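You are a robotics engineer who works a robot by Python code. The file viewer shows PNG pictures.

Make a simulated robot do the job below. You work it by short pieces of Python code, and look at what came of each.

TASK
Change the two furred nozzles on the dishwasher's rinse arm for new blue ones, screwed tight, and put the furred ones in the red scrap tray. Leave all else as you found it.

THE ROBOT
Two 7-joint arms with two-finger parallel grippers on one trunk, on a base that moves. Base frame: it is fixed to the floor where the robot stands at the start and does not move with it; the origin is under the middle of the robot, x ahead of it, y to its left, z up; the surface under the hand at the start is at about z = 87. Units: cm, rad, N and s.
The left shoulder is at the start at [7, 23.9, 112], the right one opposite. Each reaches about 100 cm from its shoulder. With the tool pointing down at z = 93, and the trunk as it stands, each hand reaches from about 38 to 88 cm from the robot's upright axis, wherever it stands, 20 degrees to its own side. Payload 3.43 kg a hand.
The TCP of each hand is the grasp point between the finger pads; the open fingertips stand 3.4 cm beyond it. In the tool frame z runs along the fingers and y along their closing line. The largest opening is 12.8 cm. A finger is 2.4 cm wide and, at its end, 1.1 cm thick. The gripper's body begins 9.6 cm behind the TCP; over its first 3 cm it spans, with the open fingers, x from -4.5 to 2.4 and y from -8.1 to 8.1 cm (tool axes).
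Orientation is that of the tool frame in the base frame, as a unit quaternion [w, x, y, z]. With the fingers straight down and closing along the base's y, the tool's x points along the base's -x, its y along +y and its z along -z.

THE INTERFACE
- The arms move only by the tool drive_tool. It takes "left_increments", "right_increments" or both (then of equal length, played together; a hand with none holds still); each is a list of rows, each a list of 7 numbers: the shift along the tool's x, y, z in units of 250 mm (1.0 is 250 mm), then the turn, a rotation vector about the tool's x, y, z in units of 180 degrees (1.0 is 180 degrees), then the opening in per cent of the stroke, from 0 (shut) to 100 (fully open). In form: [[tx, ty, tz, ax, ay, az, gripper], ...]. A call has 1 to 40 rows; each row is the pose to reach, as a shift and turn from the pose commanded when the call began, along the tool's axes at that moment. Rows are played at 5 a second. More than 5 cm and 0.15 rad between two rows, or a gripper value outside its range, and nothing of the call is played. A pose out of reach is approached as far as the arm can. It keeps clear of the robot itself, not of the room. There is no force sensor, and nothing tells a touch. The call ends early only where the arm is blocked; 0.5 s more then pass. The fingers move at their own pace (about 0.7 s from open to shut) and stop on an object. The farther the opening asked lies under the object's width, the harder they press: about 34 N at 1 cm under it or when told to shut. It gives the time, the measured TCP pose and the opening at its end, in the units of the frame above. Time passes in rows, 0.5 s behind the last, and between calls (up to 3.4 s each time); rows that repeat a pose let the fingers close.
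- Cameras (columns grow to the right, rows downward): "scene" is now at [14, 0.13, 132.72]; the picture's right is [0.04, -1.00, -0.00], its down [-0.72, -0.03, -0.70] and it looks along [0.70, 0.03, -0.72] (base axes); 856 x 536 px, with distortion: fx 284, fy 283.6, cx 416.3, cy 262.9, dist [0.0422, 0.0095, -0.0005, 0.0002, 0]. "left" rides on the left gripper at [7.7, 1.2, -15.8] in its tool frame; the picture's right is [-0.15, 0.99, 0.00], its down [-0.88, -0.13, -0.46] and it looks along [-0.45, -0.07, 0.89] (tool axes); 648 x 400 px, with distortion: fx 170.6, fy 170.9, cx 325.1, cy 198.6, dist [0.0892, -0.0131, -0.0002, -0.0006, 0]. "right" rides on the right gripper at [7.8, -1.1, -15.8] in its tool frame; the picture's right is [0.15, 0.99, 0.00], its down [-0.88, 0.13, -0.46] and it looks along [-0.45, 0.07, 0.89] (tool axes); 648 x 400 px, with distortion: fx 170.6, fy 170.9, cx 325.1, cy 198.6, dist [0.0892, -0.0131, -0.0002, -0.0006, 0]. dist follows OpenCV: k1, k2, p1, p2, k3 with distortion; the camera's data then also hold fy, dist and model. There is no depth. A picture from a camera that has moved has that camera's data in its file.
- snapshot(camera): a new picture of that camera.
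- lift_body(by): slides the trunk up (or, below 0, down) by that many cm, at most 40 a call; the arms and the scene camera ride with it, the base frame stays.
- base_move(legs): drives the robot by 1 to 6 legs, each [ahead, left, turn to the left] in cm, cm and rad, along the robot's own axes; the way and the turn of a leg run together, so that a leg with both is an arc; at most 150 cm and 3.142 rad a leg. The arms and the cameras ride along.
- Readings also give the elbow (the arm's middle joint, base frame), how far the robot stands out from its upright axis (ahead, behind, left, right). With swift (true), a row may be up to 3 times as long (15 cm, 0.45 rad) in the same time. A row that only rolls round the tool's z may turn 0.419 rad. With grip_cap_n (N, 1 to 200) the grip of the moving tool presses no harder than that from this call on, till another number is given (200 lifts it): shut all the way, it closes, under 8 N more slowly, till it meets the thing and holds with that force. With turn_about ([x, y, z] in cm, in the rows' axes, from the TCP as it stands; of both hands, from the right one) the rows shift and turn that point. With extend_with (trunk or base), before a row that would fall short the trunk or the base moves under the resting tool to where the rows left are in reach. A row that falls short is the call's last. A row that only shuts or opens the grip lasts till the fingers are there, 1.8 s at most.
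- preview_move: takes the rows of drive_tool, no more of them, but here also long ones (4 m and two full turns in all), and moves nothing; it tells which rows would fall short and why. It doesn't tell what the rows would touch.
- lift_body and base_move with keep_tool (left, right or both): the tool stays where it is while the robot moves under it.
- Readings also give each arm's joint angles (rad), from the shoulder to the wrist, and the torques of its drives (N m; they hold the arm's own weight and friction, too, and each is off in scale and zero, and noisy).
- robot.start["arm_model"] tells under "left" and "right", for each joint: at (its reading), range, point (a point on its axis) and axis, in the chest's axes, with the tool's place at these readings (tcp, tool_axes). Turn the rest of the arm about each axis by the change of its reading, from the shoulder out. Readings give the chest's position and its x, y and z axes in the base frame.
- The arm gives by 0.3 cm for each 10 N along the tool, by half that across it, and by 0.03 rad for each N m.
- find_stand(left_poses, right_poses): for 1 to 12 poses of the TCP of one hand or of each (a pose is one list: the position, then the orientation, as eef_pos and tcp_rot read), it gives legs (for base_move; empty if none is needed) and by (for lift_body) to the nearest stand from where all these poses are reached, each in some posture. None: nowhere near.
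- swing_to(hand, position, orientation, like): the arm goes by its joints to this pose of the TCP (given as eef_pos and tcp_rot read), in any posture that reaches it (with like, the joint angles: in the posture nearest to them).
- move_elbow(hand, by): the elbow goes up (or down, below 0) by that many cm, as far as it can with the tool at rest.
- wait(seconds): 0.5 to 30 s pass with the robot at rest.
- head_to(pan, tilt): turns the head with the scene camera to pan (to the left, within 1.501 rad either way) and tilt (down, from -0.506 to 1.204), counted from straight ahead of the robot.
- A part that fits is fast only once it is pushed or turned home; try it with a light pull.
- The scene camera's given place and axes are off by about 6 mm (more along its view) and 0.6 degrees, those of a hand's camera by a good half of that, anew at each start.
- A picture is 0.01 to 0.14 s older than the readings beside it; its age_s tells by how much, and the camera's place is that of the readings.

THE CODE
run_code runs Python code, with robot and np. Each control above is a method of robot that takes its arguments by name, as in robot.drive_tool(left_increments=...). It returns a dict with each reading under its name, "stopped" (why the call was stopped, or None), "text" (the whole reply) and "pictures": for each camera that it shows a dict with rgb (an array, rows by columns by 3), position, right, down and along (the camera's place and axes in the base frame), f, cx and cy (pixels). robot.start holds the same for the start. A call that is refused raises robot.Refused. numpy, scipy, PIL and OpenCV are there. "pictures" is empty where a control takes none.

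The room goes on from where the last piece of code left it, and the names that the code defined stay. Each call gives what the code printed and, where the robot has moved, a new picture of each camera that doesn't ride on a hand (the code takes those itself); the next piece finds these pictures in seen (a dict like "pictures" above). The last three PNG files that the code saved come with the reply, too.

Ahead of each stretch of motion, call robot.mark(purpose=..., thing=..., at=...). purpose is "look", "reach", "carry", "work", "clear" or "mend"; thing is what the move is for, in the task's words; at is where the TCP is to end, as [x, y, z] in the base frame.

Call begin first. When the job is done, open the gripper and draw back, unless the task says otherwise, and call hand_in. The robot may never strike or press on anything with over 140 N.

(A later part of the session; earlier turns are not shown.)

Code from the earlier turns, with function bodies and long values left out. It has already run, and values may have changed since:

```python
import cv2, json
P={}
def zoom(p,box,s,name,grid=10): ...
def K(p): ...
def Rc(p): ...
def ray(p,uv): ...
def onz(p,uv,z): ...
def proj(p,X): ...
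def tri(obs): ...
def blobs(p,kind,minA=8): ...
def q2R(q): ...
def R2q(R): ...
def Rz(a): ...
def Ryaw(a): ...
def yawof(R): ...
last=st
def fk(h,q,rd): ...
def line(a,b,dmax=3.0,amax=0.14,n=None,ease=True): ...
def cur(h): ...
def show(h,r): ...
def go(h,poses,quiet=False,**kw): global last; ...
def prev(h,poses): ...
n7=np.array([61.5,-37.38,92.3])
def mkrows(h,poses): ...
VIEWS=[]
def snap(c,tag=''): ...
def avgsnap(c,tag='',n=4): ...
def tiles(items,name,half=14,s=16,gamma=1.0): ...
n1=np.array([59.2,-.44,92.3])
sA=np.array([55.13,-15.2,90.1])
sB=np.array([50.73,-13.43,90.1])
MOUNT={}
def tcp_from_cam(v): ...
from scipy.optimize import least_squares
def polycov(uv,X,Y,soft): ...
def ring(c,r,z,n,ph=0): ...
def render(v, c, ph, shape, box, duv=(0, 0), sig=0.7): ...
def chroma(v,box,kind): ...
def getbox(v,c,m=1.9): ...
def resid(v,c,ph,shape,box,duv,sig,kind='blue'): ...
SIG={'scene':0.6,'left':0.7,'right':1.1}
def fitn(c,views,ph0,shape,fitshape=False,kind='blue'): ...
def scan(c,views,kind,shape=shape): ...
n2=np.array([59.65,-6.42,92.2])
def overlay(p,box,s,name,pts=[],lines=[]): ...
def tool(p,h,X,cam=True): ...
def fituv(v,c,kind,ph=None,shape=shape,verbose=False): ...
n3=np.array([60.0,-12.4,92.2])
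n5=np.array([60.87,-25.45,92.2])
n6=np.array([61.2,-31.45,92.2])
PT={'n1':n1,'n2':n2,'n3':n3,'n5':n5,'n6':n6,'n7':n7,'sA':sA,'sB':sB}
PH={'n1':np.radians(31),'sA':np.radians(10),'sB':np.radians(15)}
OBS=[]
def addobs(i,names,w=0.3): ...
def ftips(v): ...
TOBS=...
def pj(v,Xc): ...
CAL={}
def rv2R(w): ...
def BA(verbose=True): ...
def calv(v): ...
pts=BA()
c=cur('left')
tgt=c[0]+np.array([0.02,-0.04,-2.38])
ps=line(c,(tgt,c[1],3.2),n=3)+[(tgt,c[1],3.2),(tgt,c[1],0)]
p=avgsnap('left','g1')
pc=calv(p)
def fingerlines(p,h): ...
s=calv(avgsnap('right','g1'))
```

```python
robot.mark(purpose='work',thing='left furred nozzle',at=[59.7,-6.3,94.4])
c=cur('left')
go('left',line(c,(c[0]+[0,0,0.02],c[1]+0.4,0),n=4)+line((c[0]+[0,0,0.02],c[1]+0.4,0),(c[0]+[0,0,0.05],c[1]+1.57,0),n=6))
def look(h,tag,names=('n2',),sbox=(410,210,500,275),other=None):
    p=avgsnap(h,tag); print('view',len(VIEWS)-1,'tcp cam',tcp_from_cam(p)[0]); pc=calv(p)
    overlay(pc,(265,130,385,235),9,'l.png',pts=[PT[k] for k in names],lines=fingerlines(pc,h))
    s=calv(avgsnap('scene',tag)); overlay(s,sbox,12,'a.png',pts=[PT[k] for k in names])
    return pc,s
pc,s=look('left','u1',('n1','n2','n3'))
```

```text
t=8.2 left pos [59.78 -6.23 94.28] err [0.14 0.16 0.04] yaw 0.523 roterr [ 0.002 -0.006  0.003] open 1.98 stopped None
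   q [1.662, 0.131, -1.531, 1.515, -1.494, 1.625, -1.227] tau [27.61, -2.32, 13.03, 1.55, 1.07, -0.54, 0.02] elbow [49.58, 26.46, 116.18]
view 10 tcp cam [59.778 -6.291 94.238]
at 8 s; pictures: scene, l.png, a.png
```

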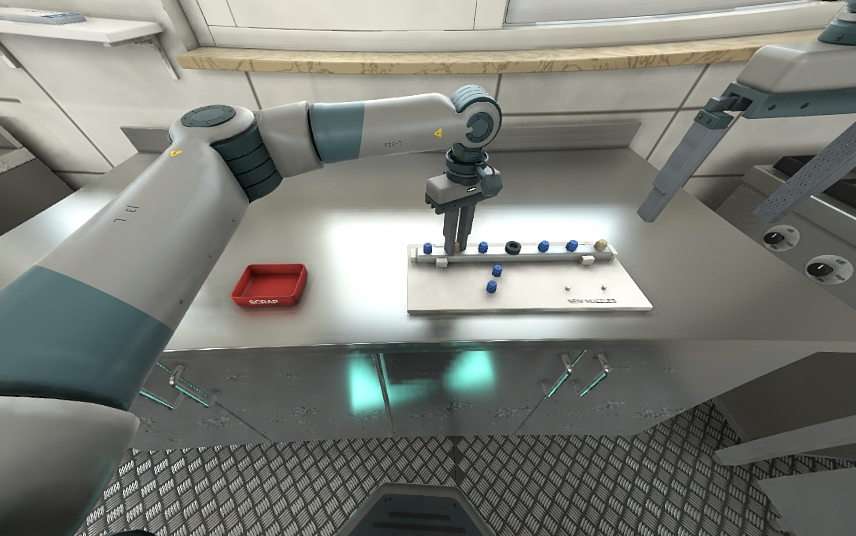

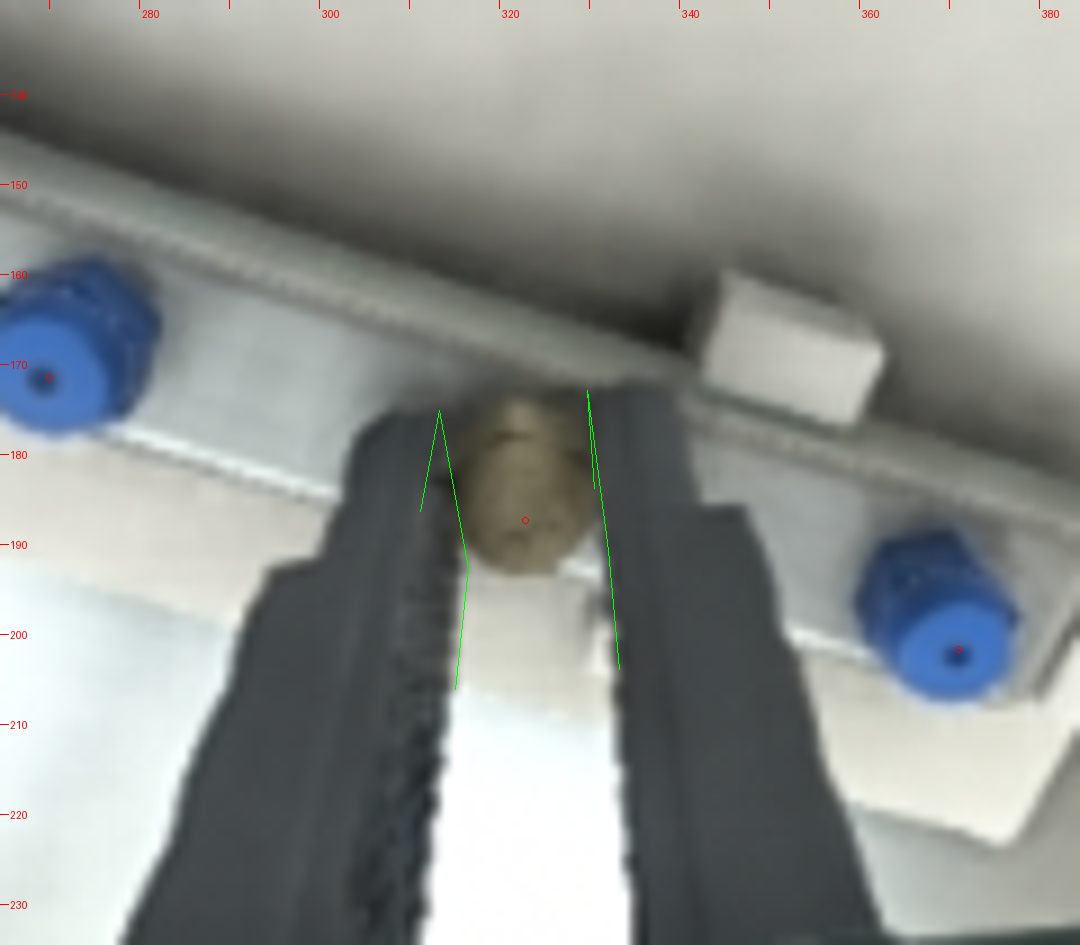

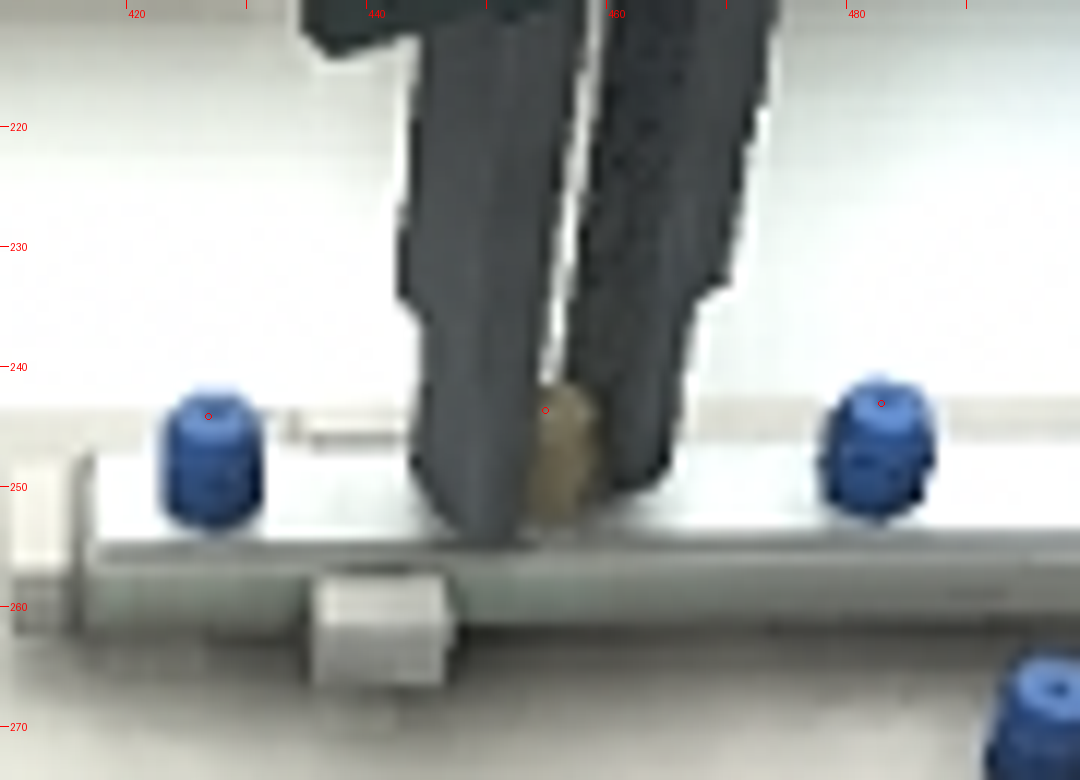

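```python
c=cur('left')
ps=line(c,(c[0]+[-0.03,-0.05,0.12],4.66,0),amax=0.25)
prev('left',ps)
go('left',ps)
pc,s=look('left','u2',('n1','n2','n3'))
```

```text
every row is in reach
t=12.3 left pos [59.62 -6.47 94.56] err [ 0.01 -0.03  0.2 ] yaw 4.660 roterr [ 0.004 -0.004 -0.004] open 1.98 stopped None
   q [1.789, 0.122, -1.705, 1.51, -1.356, 1.478, 2.88] tau [28.99, 0.91, 11.79, -0.68, 0.4, 0.12, 0.02] elbow [48.97, 26.06, 120.51]
view 12 tcp cam [59.559 -6.407 94.435]
at 12 s; pictures: scene, l.png, a.png
```

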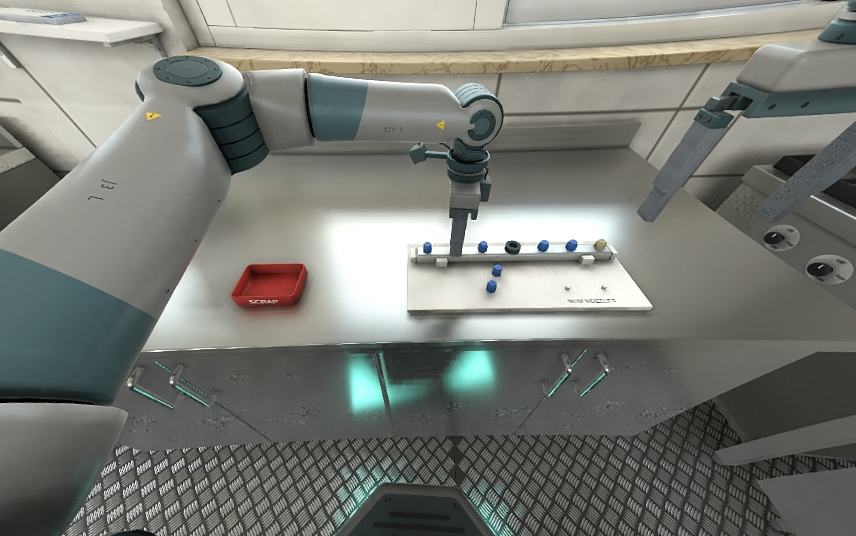

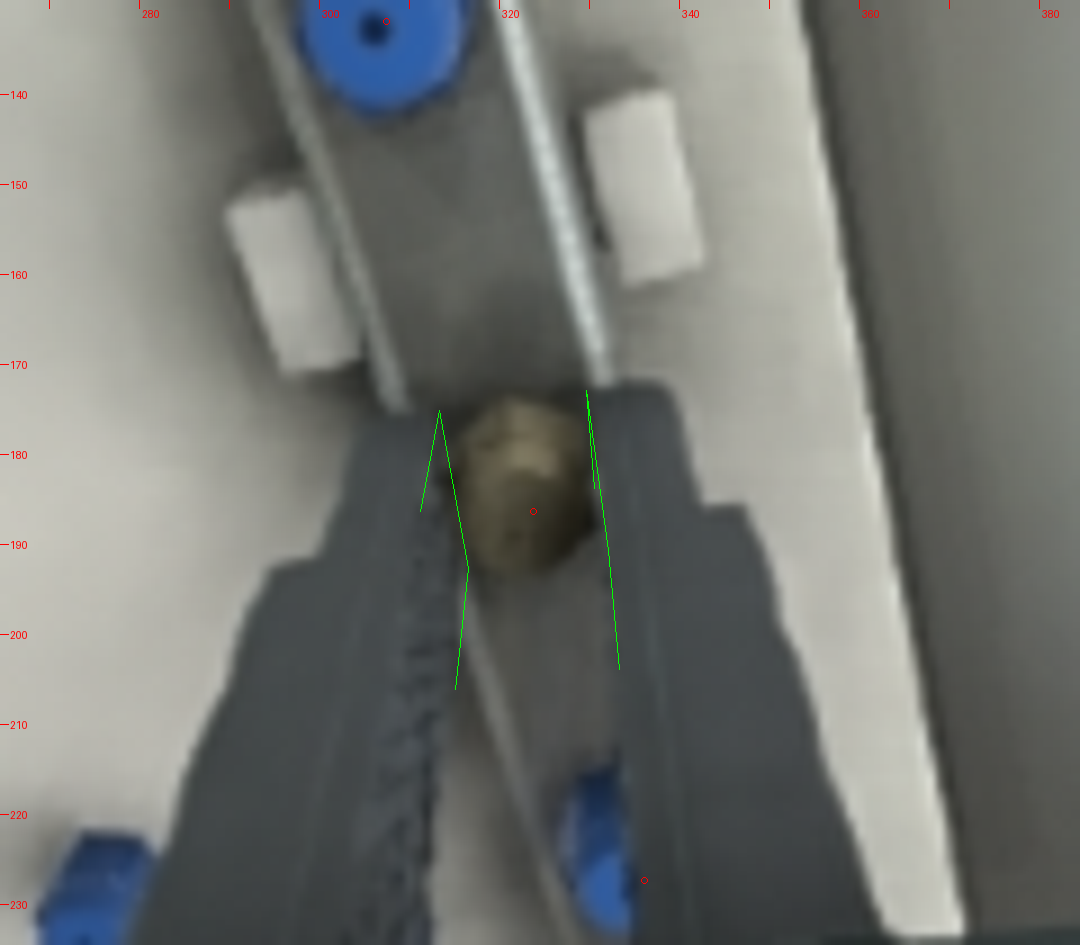

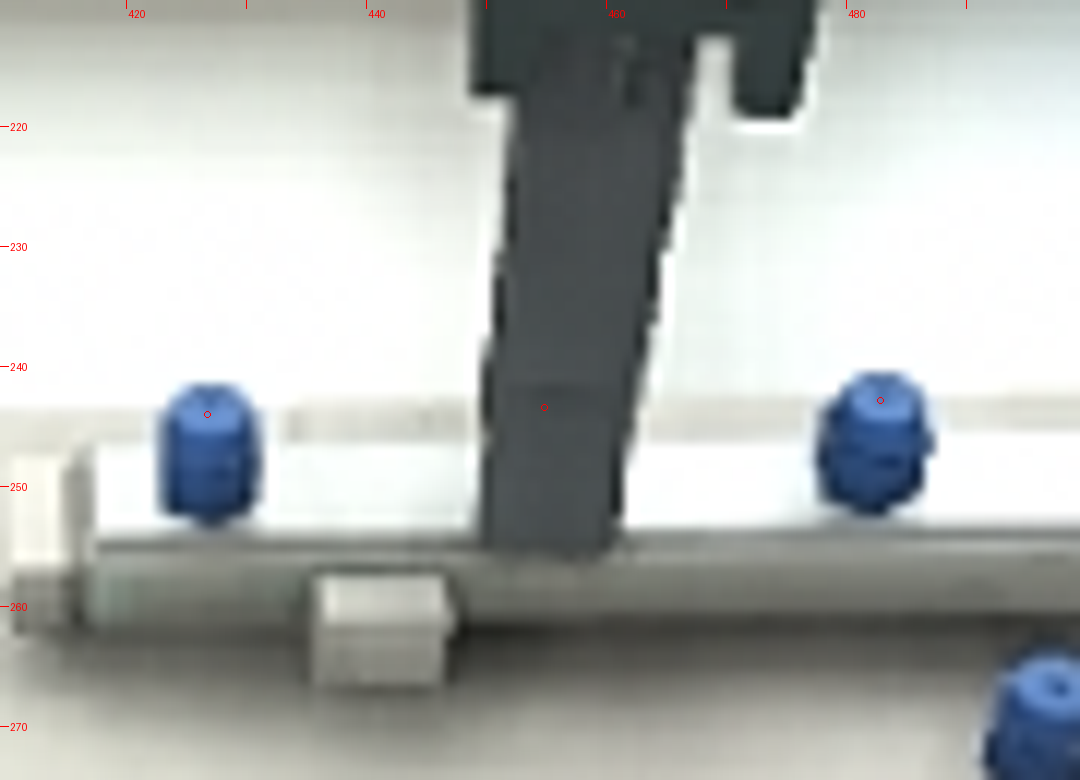

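```python
def armstate(s,names=('n1','n3','n5','n6')):
    out={}
    for k in names:
        out[k]=(fituv(s,PT[k],'blue',PH.get(k,0.0))-proj(s,PT[k])[0]).round(2)
    return out
for i in (4,6,8,11,13): print(i,VIEWS[i]['tag'],armstate(calv(VIEWS[i])))
c=cur('left')
go('left',line(c,(c[0]+[0,0,0.45],c[1],0),n=3))
pc,s=look('left','u3',('n1','n2','n3'))
print(armstate(s))
```

```text
4 h1 {'n1': array([0.05, 0.17]), 'n3': array([-0.02,  0.3 ]), 'n5': array([0.01, 0.15]), 'n6': array([0.02, 0.21])}
6 h2 {'n1': array([0.03, 0.2 ]), 'n3': array([-0.02,  0.29]), 'n5': array([0.03, 0.2 ]), 'n6': array([-0.01,  0.25])}
8 g1 {'n1': array([0.09, 0.17]), 'n3': array([0.04, 0.25]), 'n5': array([0.03, 0.21]), 'n6': array([0.05, 0.19])}
11 u1 {'n1': array([0.25, 0.23]), 'n3': array([0.47, 0.53]), 'n5': array([0.42, 0.23]), 'n6': array([0.45, 0.43])}
13 u2 {'n1': array([ 0.2 , -0.07]), 'n3': array([0.28, 0.2 ]), 'n5': array([0.24, 0.08]), 'n6': array([0.16, 0.11])}
t=13.2 left pos [59.53 -6.43 94.88] err [-0.08  0.01  0.07] yaw 4.660 roterr [ 0.008 -0.006 -0.004] open 1.98 stopped None
   q [1.794, 0.12, -1.703, 1.511, -1.353, 1.484, 2.882] tau [29.78, 0.55, 12.77, -0.59, 0.83, 0.42, -0.05] elbow [48.88, 26.12, 121.13]
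view 14 tcp cam [59.473 -6.316 94.877]
{'n1': array([ 0.3 , -1.79]), 'n3': array([ 0.59, -0.84]), 'n5': array([ 0.49, -0.41]), 'n6': array([ 0.48, -0.12])}
at 13 s; pictures: scene, l.png, a.png
```

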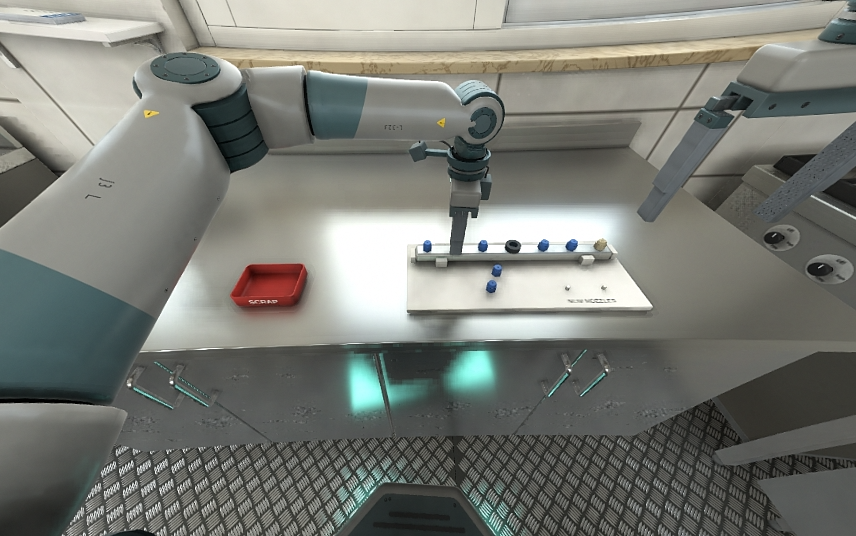

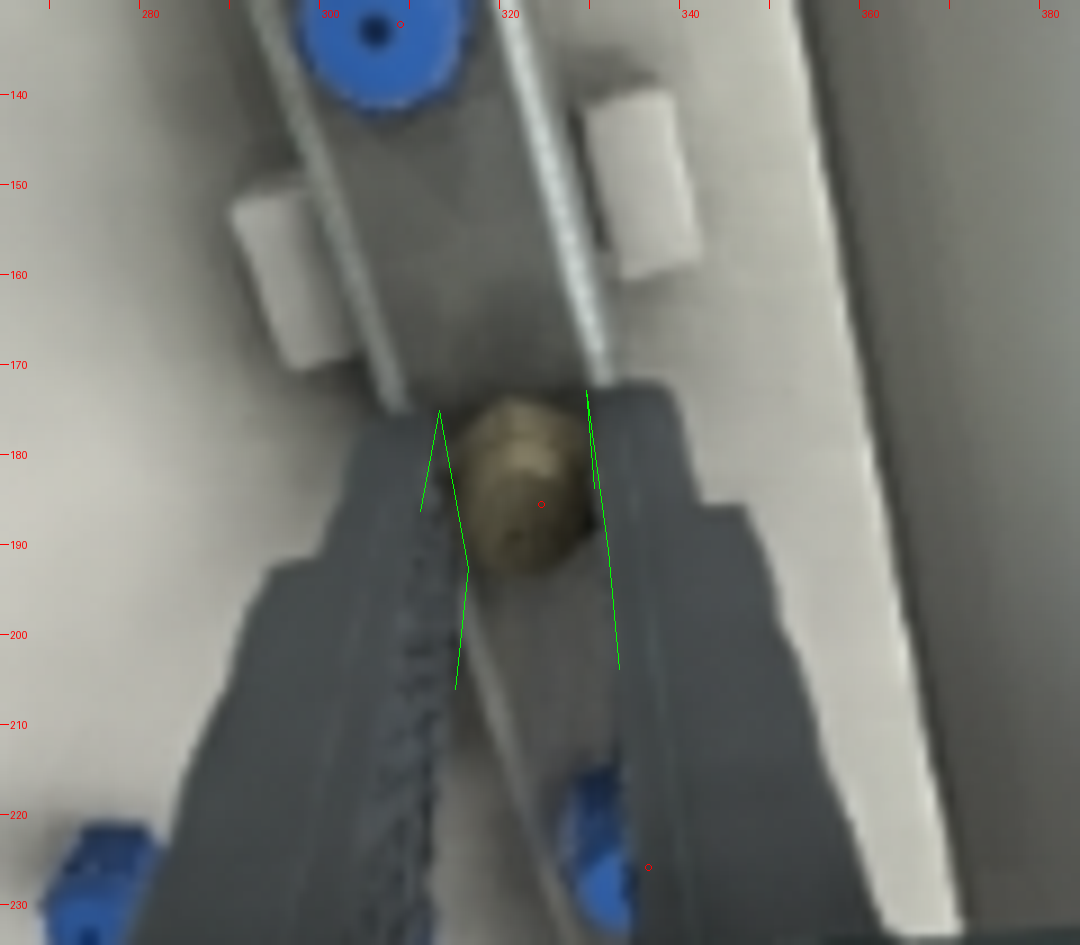

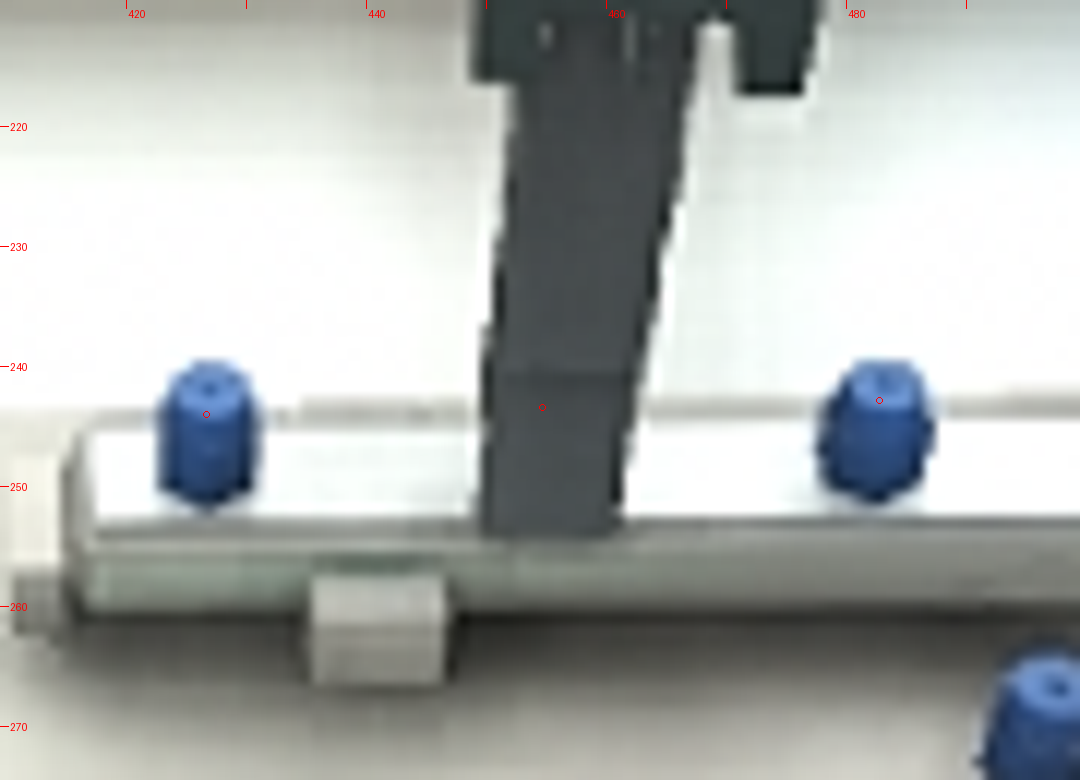

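```python
c=cur('left'); pz=c[0]+[0.05,0.03,-0.55]
y1=4.66-np.radians(300)
ps=line(c,(pz,c[1],0),n=2)+[(pz,c[1],3.3)]
ps+=line(ps[-1],(pz,y1,3.3),amax=0.38)+[(pz,y1,3.3),(pz,y1,0)]
go('left',ps)
```

```text
t=18.1 left pos [59.73 -6.24 94.37] err [0.07 0.17 0.11] yaw -0.576 roterr [0.004 0.001 0.004] open 1.98 stopped None
   q [1.641, 0.127, -1.496, 1.506, -1.508, 1.66, -2.33] tau [27.14, 0.26, 11.98, 0.72, 0.07, -0.03, -0.01] elbow [49.93, 26.01, 115.45]
at 18 s; pictures: scene
```

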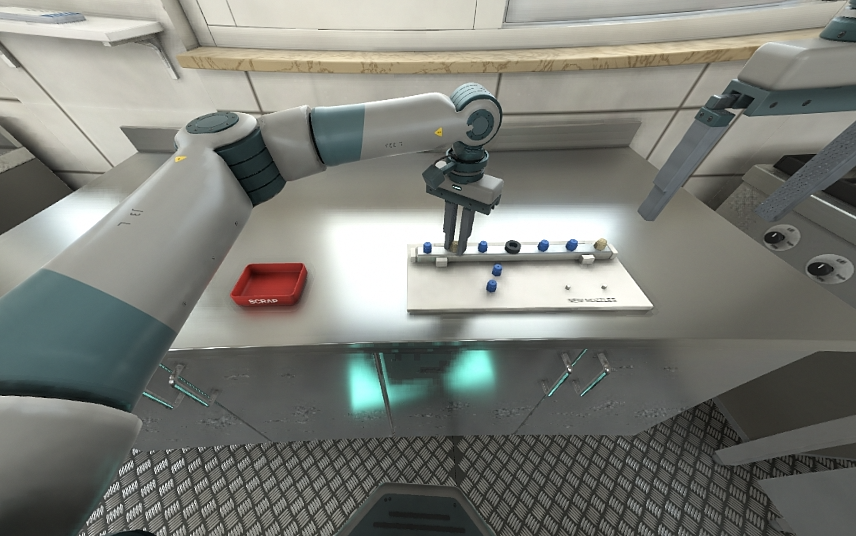

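```python
assert 1.6<last['left_opening']<2.3
c=cur('left')
ps=line(c,(c[0]+[0,0,0.2],4.66,0),amax=0.27); ps+=line(ps[-1],(ps[-1][0]+[0,0,0.3],4.66,0),n=2)
go('left',ps)
pc,s=look('left','u4',('n1','n2','n3'))
print(armstate(s))
```

```text
t=23.0 left pos [59.68 -6.17 94.88] err [0.02 0.24 0.12] yaw 4.660 roterr [ 0.004  0.001 -0.001] open 1.98 stopped None
   q [1.794, 0.122, -1.7, 1.504, -1.344, 1.489, 2.875] tau [30.09, 1.21, 12.86, -1.94, -0.03, 0.15, -0.04] elbow [48.81, 25.84, 120.96]
view 16 tcp cam [59.516 -6.188 94.86 ]
{'n1': array([ 0.13, -1.56]), 'n3': array([ 0.21, -0.89]), 'n5': array([ 0.33, -0.38]), 'n6': array([ 0.25, -0.18])}
at 23 s; pictures: scene, l.png, a.png
```

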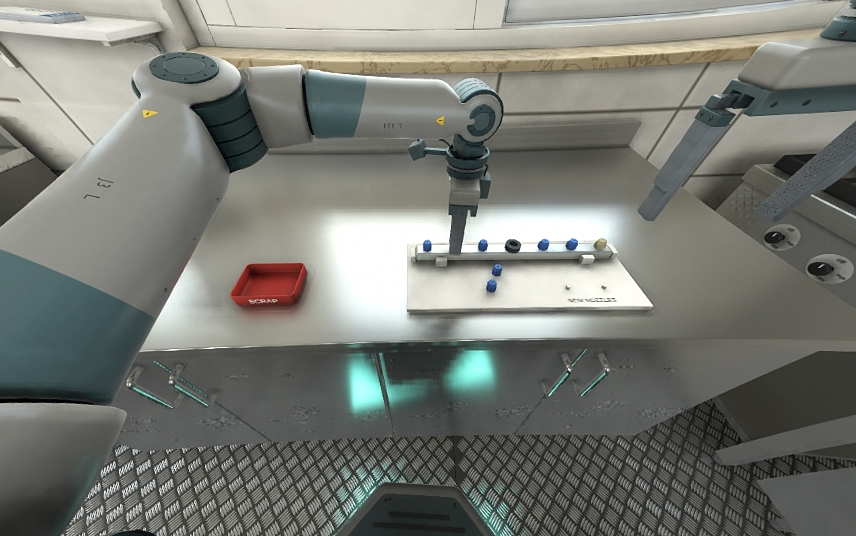

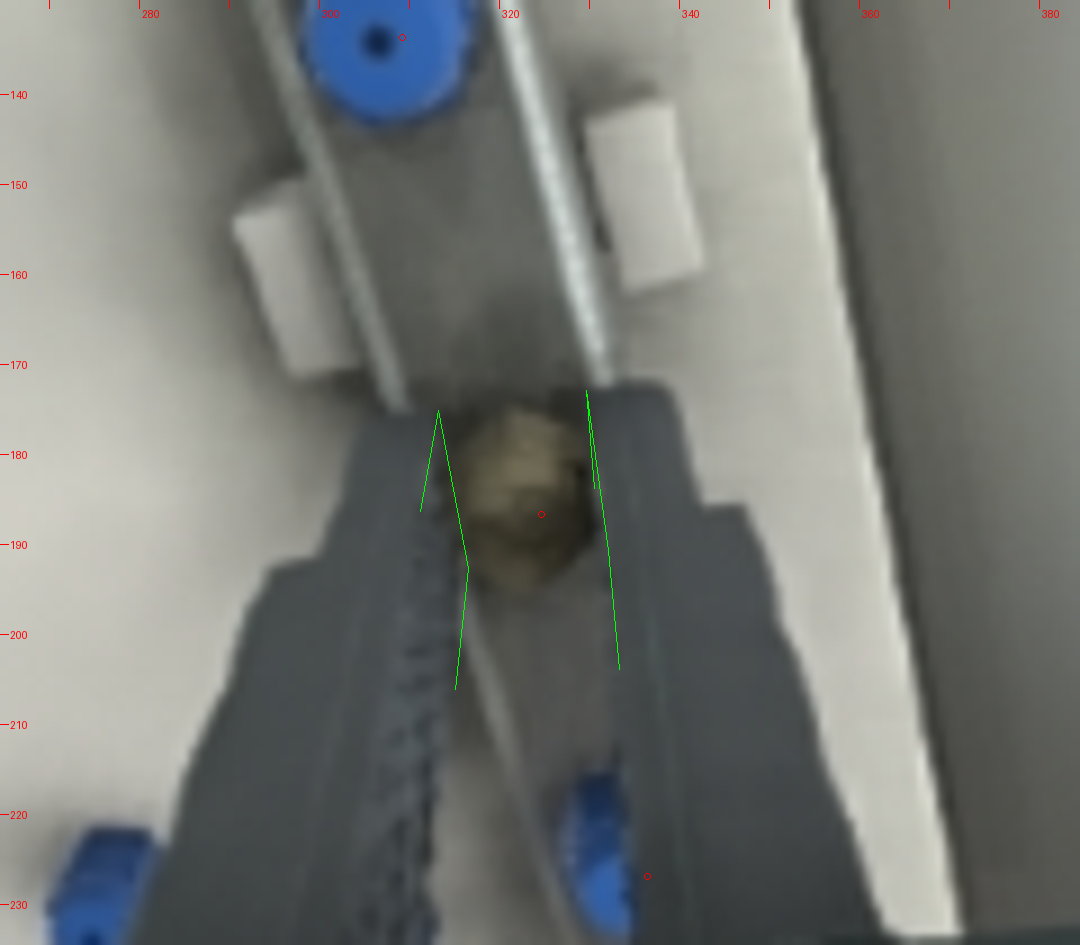

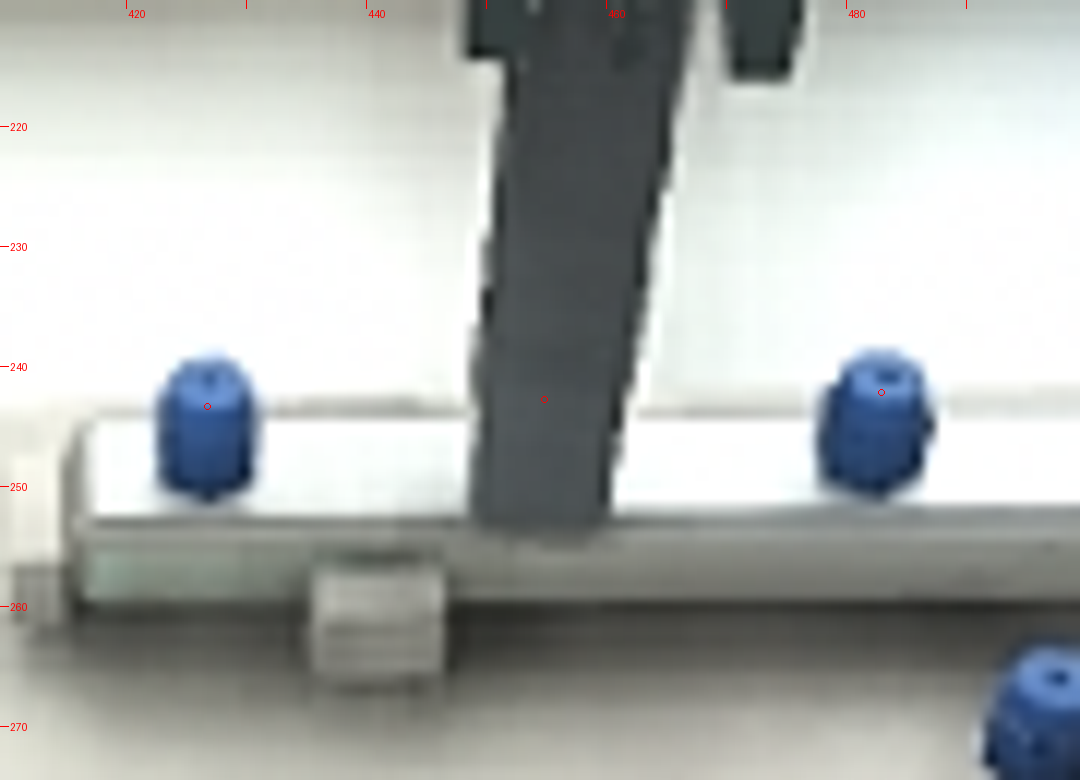

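```python
c=cur('left'); pz=c[0]+[0.0,-0.04,-0.43]
ps=line(c,(pz,c[1],0),n=2)+[(pz,c[1],3.3)]
ps+=line(ps[-1],(pz,y1,3.3),amax=0.38)
go('left',ps)
pc,s=look('left','u5',('n1','n2','n3'))
print(armstate(s))
for k in('n1','n2','n3'):
    kind='tan' if k=='n2' else 'blue'
    try: print(k,onz(pc,fituv(pc,PT[k],kind),PT[k][2]), fituv(s,PT[k],kind)-proj(s,PT[k])[0])
    except Exception as e: print(e)
```

```text
t=27.2 left pos [59.72 -6.42 94.6 ] err [0.06 0.03 0.27] yaw -0.576 roterr [0. 0. 0.] open 3.28 stopped None
   q [1.639, 0.127, -1.491, 1.51, -1.513, 1.658, -2.332] tau [27.62, 0.28, 11.18, 0.47, -0.07, 0.11, -0.04] elbow [49.72, 26.23, 115.1]
view 18 tcp cam [59.619 -6.375 94.484]
{'n1': array([-0.22,  0.22]), 'n3': array([-0.15,  0.35]), 'n5': array([-0.2 ,  0.26]), 'n6': array([-0.06,  0.24])}
n1 [59.368 -0.237 92.334] [-0.212  0.22 ]
n2 [59.776 -6.313 92.333] [ 0.031 -0.789]
n3 [ 59.858 -10.98   92.33 ] [-0.131  0.343]
at 27 s; pictures: scene, l.png, a.png
```

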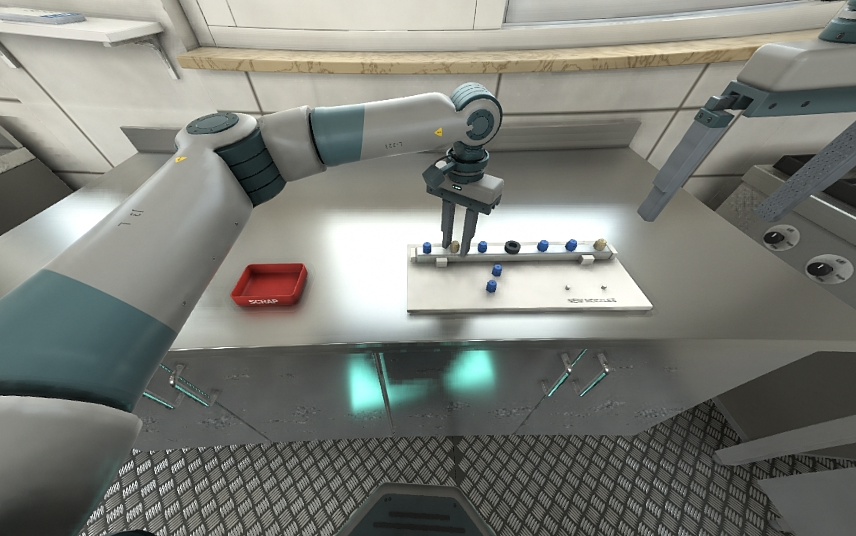

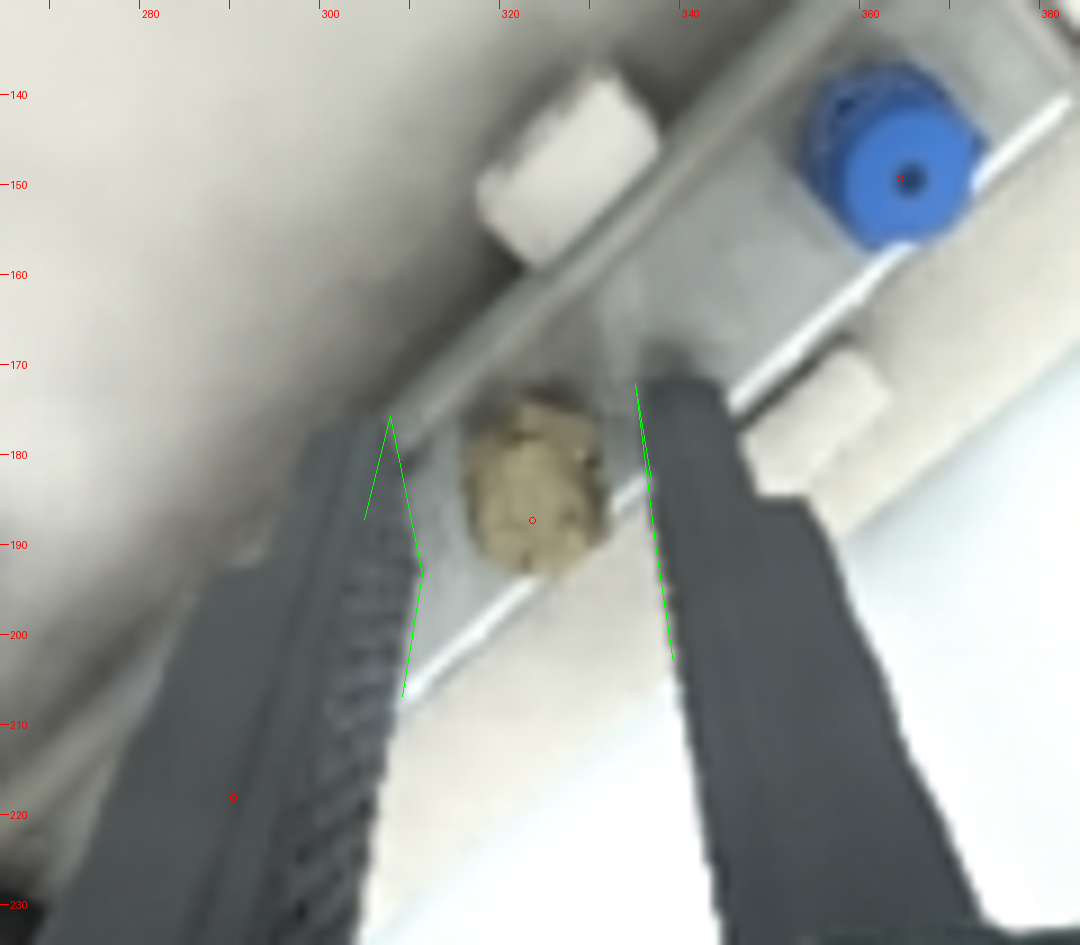

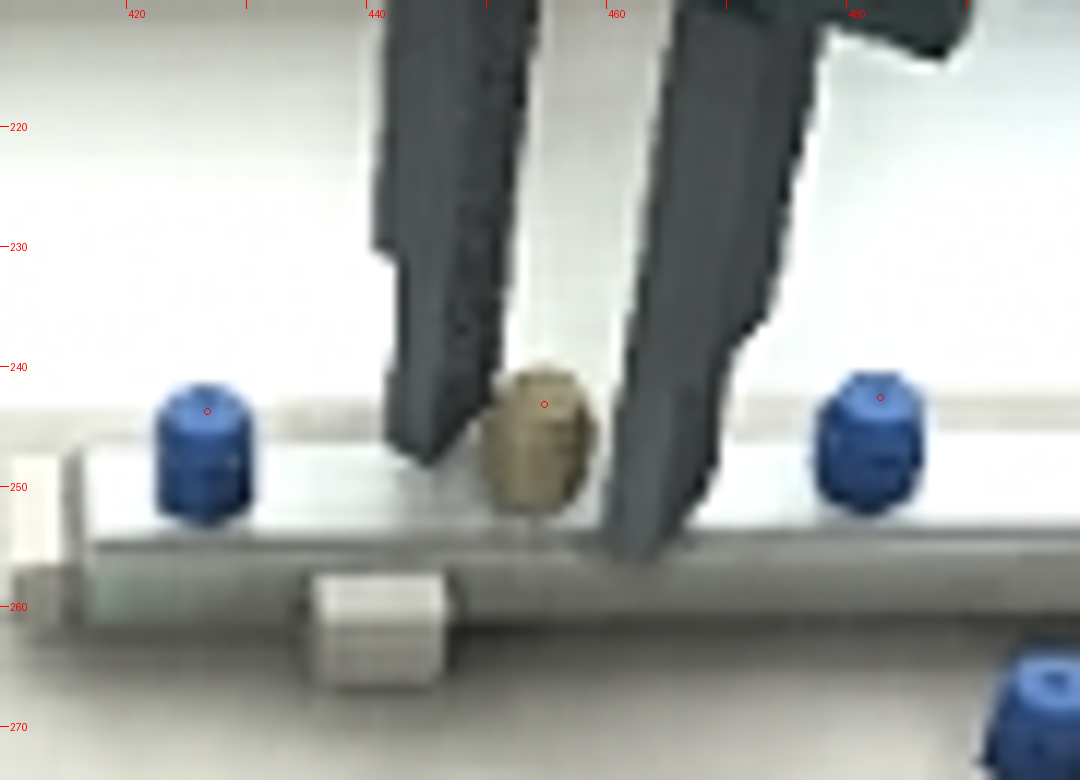

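```python
c=cur('left'); p0=c[0]+[0.05,0.05,0]
ps=[(p0,y1,3.3),(p0,y1,0)]
ps+=line(ps[-1],(p0+[0,0,0.2],4.66,0),amax=0.27); ps+=line(ps[-1],(ps[-1][0]+[0,0,0.3],4.66,0),n=2)
go('left',ps)
pc,s=look('left','u6',('n1','n2','n3'))
print(armstate(s))
```

```text
t=32.5 left pos [59.83 -6.29 94.74] err [ 0.12  0.11 -0.09] yaw 4.660 roterr [ 0.     0.    -0.006] open 1.97 stopped None
   q [1.784, 0.127, -1.691, 1.508, -1.358, 1.492, 2.875] tau [30.44, 1.9, 12.52, -2.1, -0.02, 0.48, 0.02] elbow [49.14, 25.97, 120.69]
view 20 tcp cam [59.575 -6.21  94.779]
{'n1': array([-0.15, -0.5 ]), 'n3': array([-0.05, -0.23]), 'n5': array([-0.12, -0.05]), 'n6': array([-0.09,  0.13])}
at 33 s; pictures: scene, l.png, a.png
```

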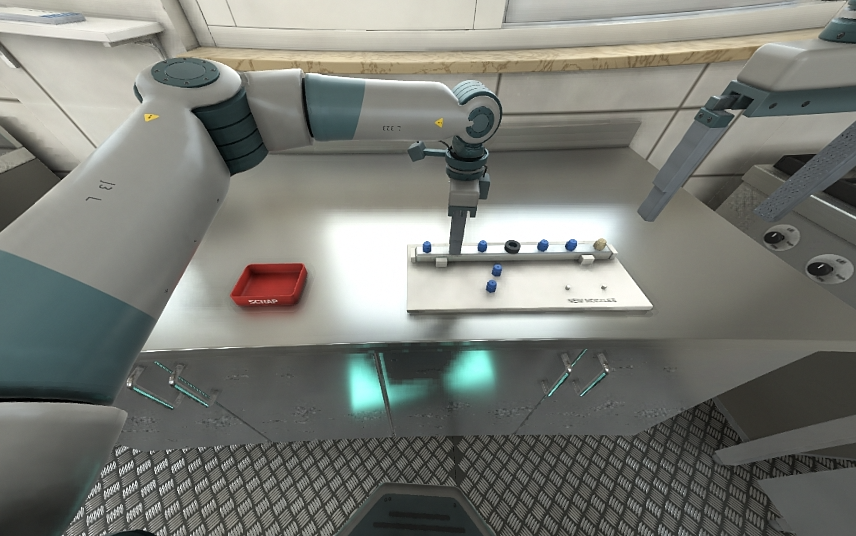

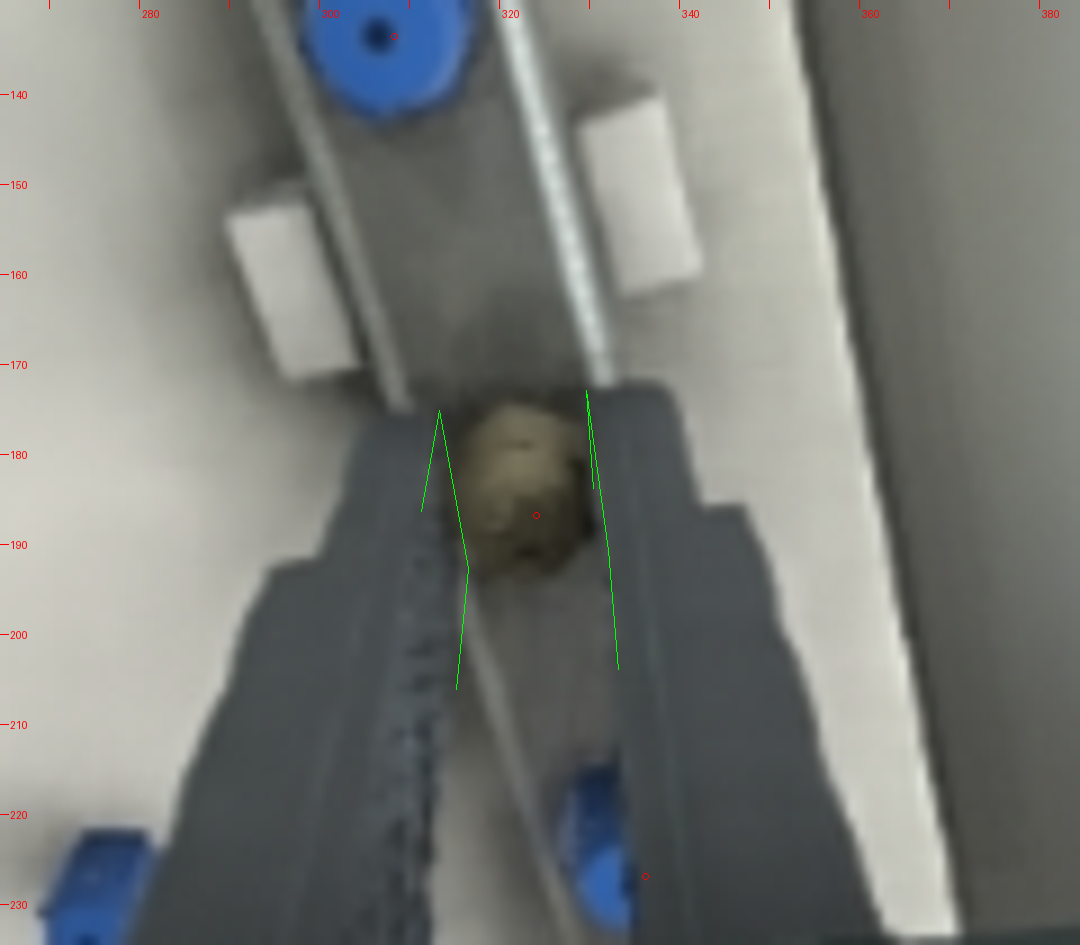

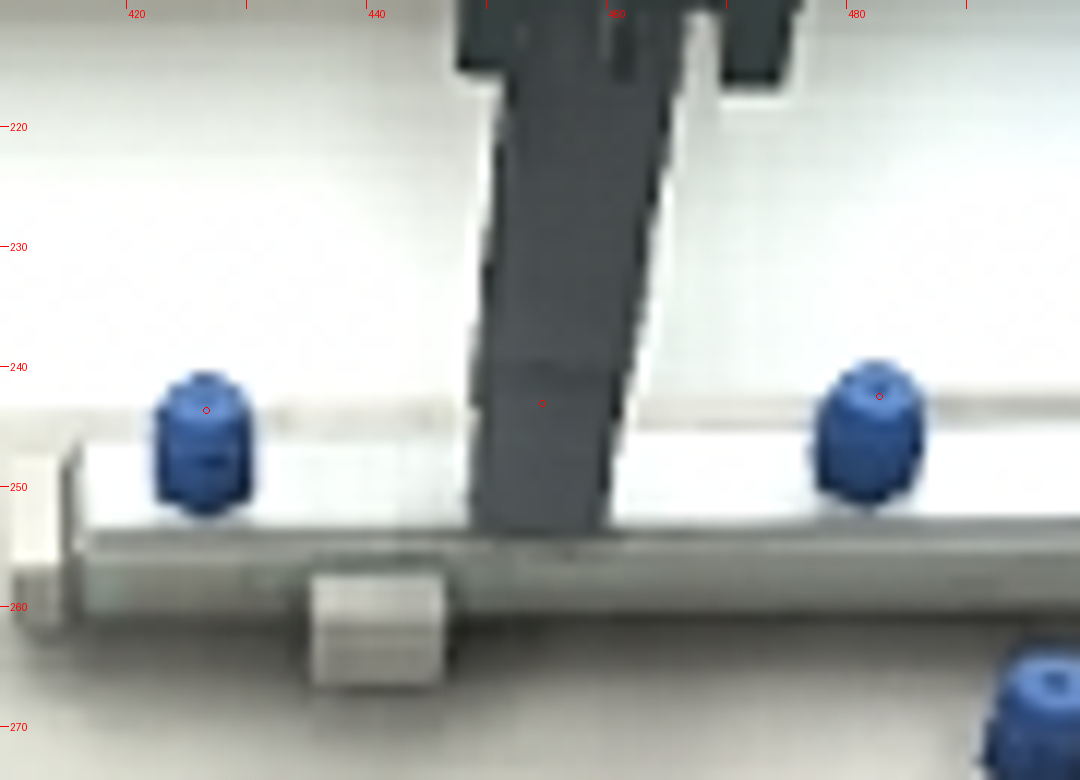

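```python
c=cur('left')
go('left',line(c,(c[0]+[0,0,0.4],c[1],0),n=2))
pc,s=look('left','u7',('n1','n2','n3'))
print(armstate(s))
```

```text
t=33.3 left pos [59.7  -6.3  95.37] err [-0.01  0.1   0.14] yaw 4.660 roterr [ 0.003 -0.    -0.004] open 1.97 stopped None
   q [1.791, 0.124, -1.688, 1.503, -1.351, 1.499, 2.875] tau [29.73, 2.1, 12.57, -0.89, 0.01, 0.37, 0.03] elbow [49.11, 26.02, 120.78]
view 22 tcp cam [59.57  -6.178 95.178]
{'n1': array([ 0.15, -2.68]), 'n3': array([ 0.52, -1.63]), 'n5': array([ 0.35, -1.02]), 'n6': array([ 0.35, -0.56])}
at 33 s; pictures: scene, l.png, a.png
```

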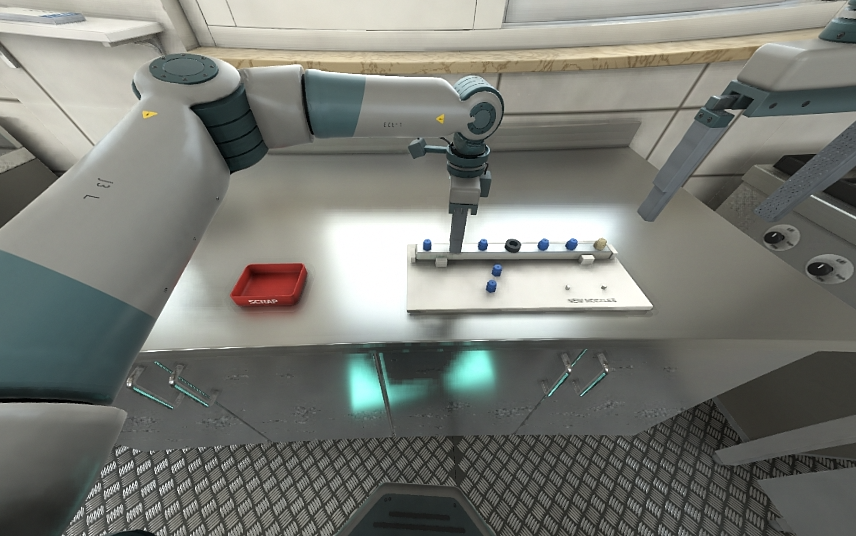

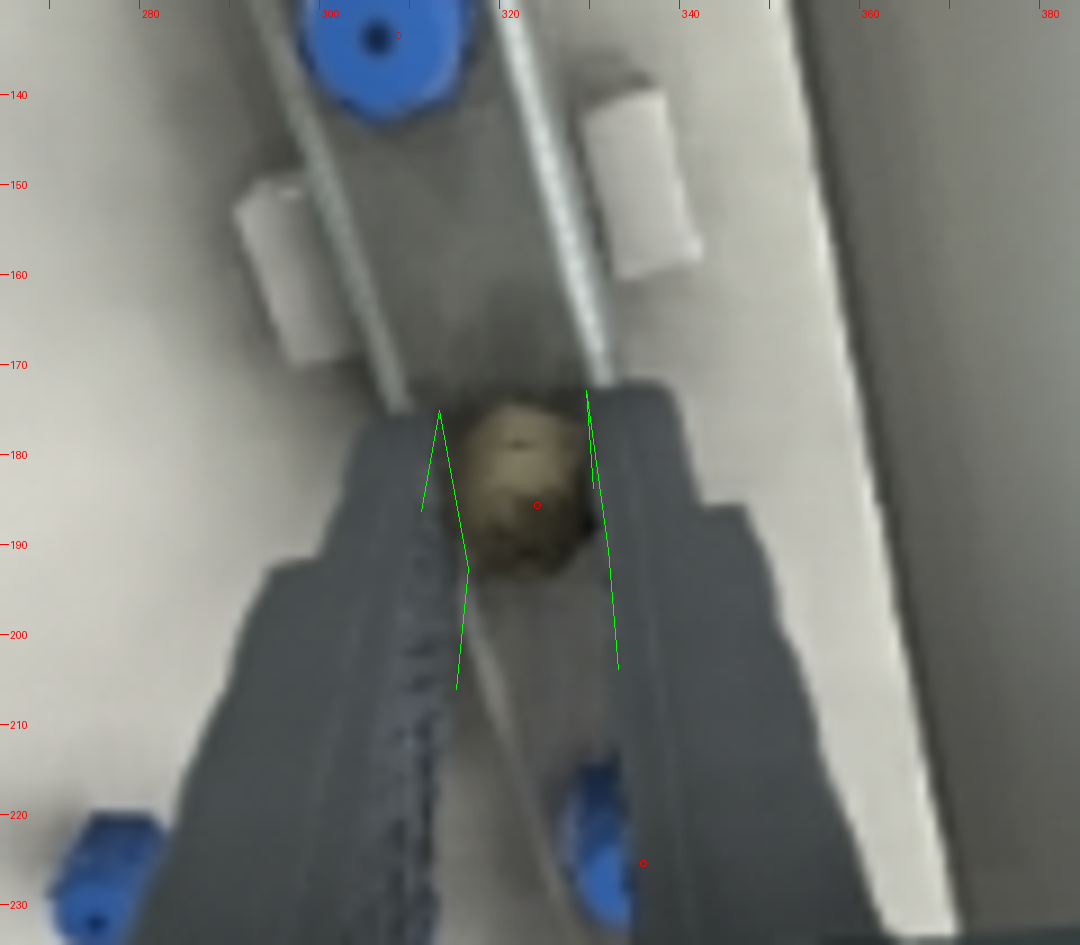

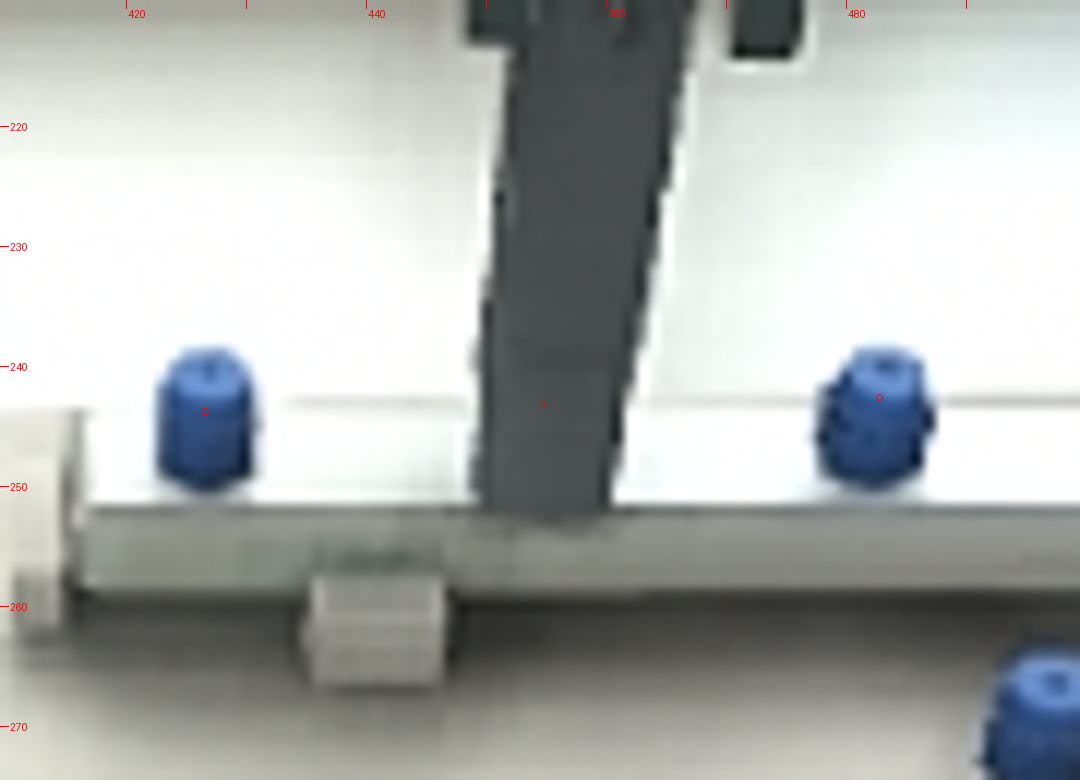

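```python
for i in (0,4,19):
    s=calv(VIEWS[i]); print(i,[ (k,(fituv(s,PT[k],'tan' if k in('n2','n7') else 'blue')-proj(s,PT[k])[0]).round(2)) for k in('n1','n2','n3','sA')])
tiles([(VIEWS[5],(322,178))]+[(VIEWS[i],(322,184)) for i in (7,10,12,16,18,20,22)]+[(VIEWS[i],(454,247)) for i in (0,4,19)],'l.png',half=13,s=16,gamma=0.6)
```

```text
0 [('n1', array([0.08, 0.2 ])), ('n2', array([ 0.07, -0.19])), ('n3', array([0.04, 0.35])), ('sA', array([-0.11, -0.16]))]
4 [('n1', array([0.05, 0.17])), ('n2', array([ 0.1 , -0.24])), ('n3', array([-0.02,  0.3 ])), ('sA', array([-0.02, -0.19]))]
19 [('n1', array([-0.21,  0.22])), ('n2', array([ 0.03, -0.79])), ('n3', array([-0.13,  0.34])), ('sA', array([-0.04, -0.13]))]
at 33 s; pictures: l.png
```

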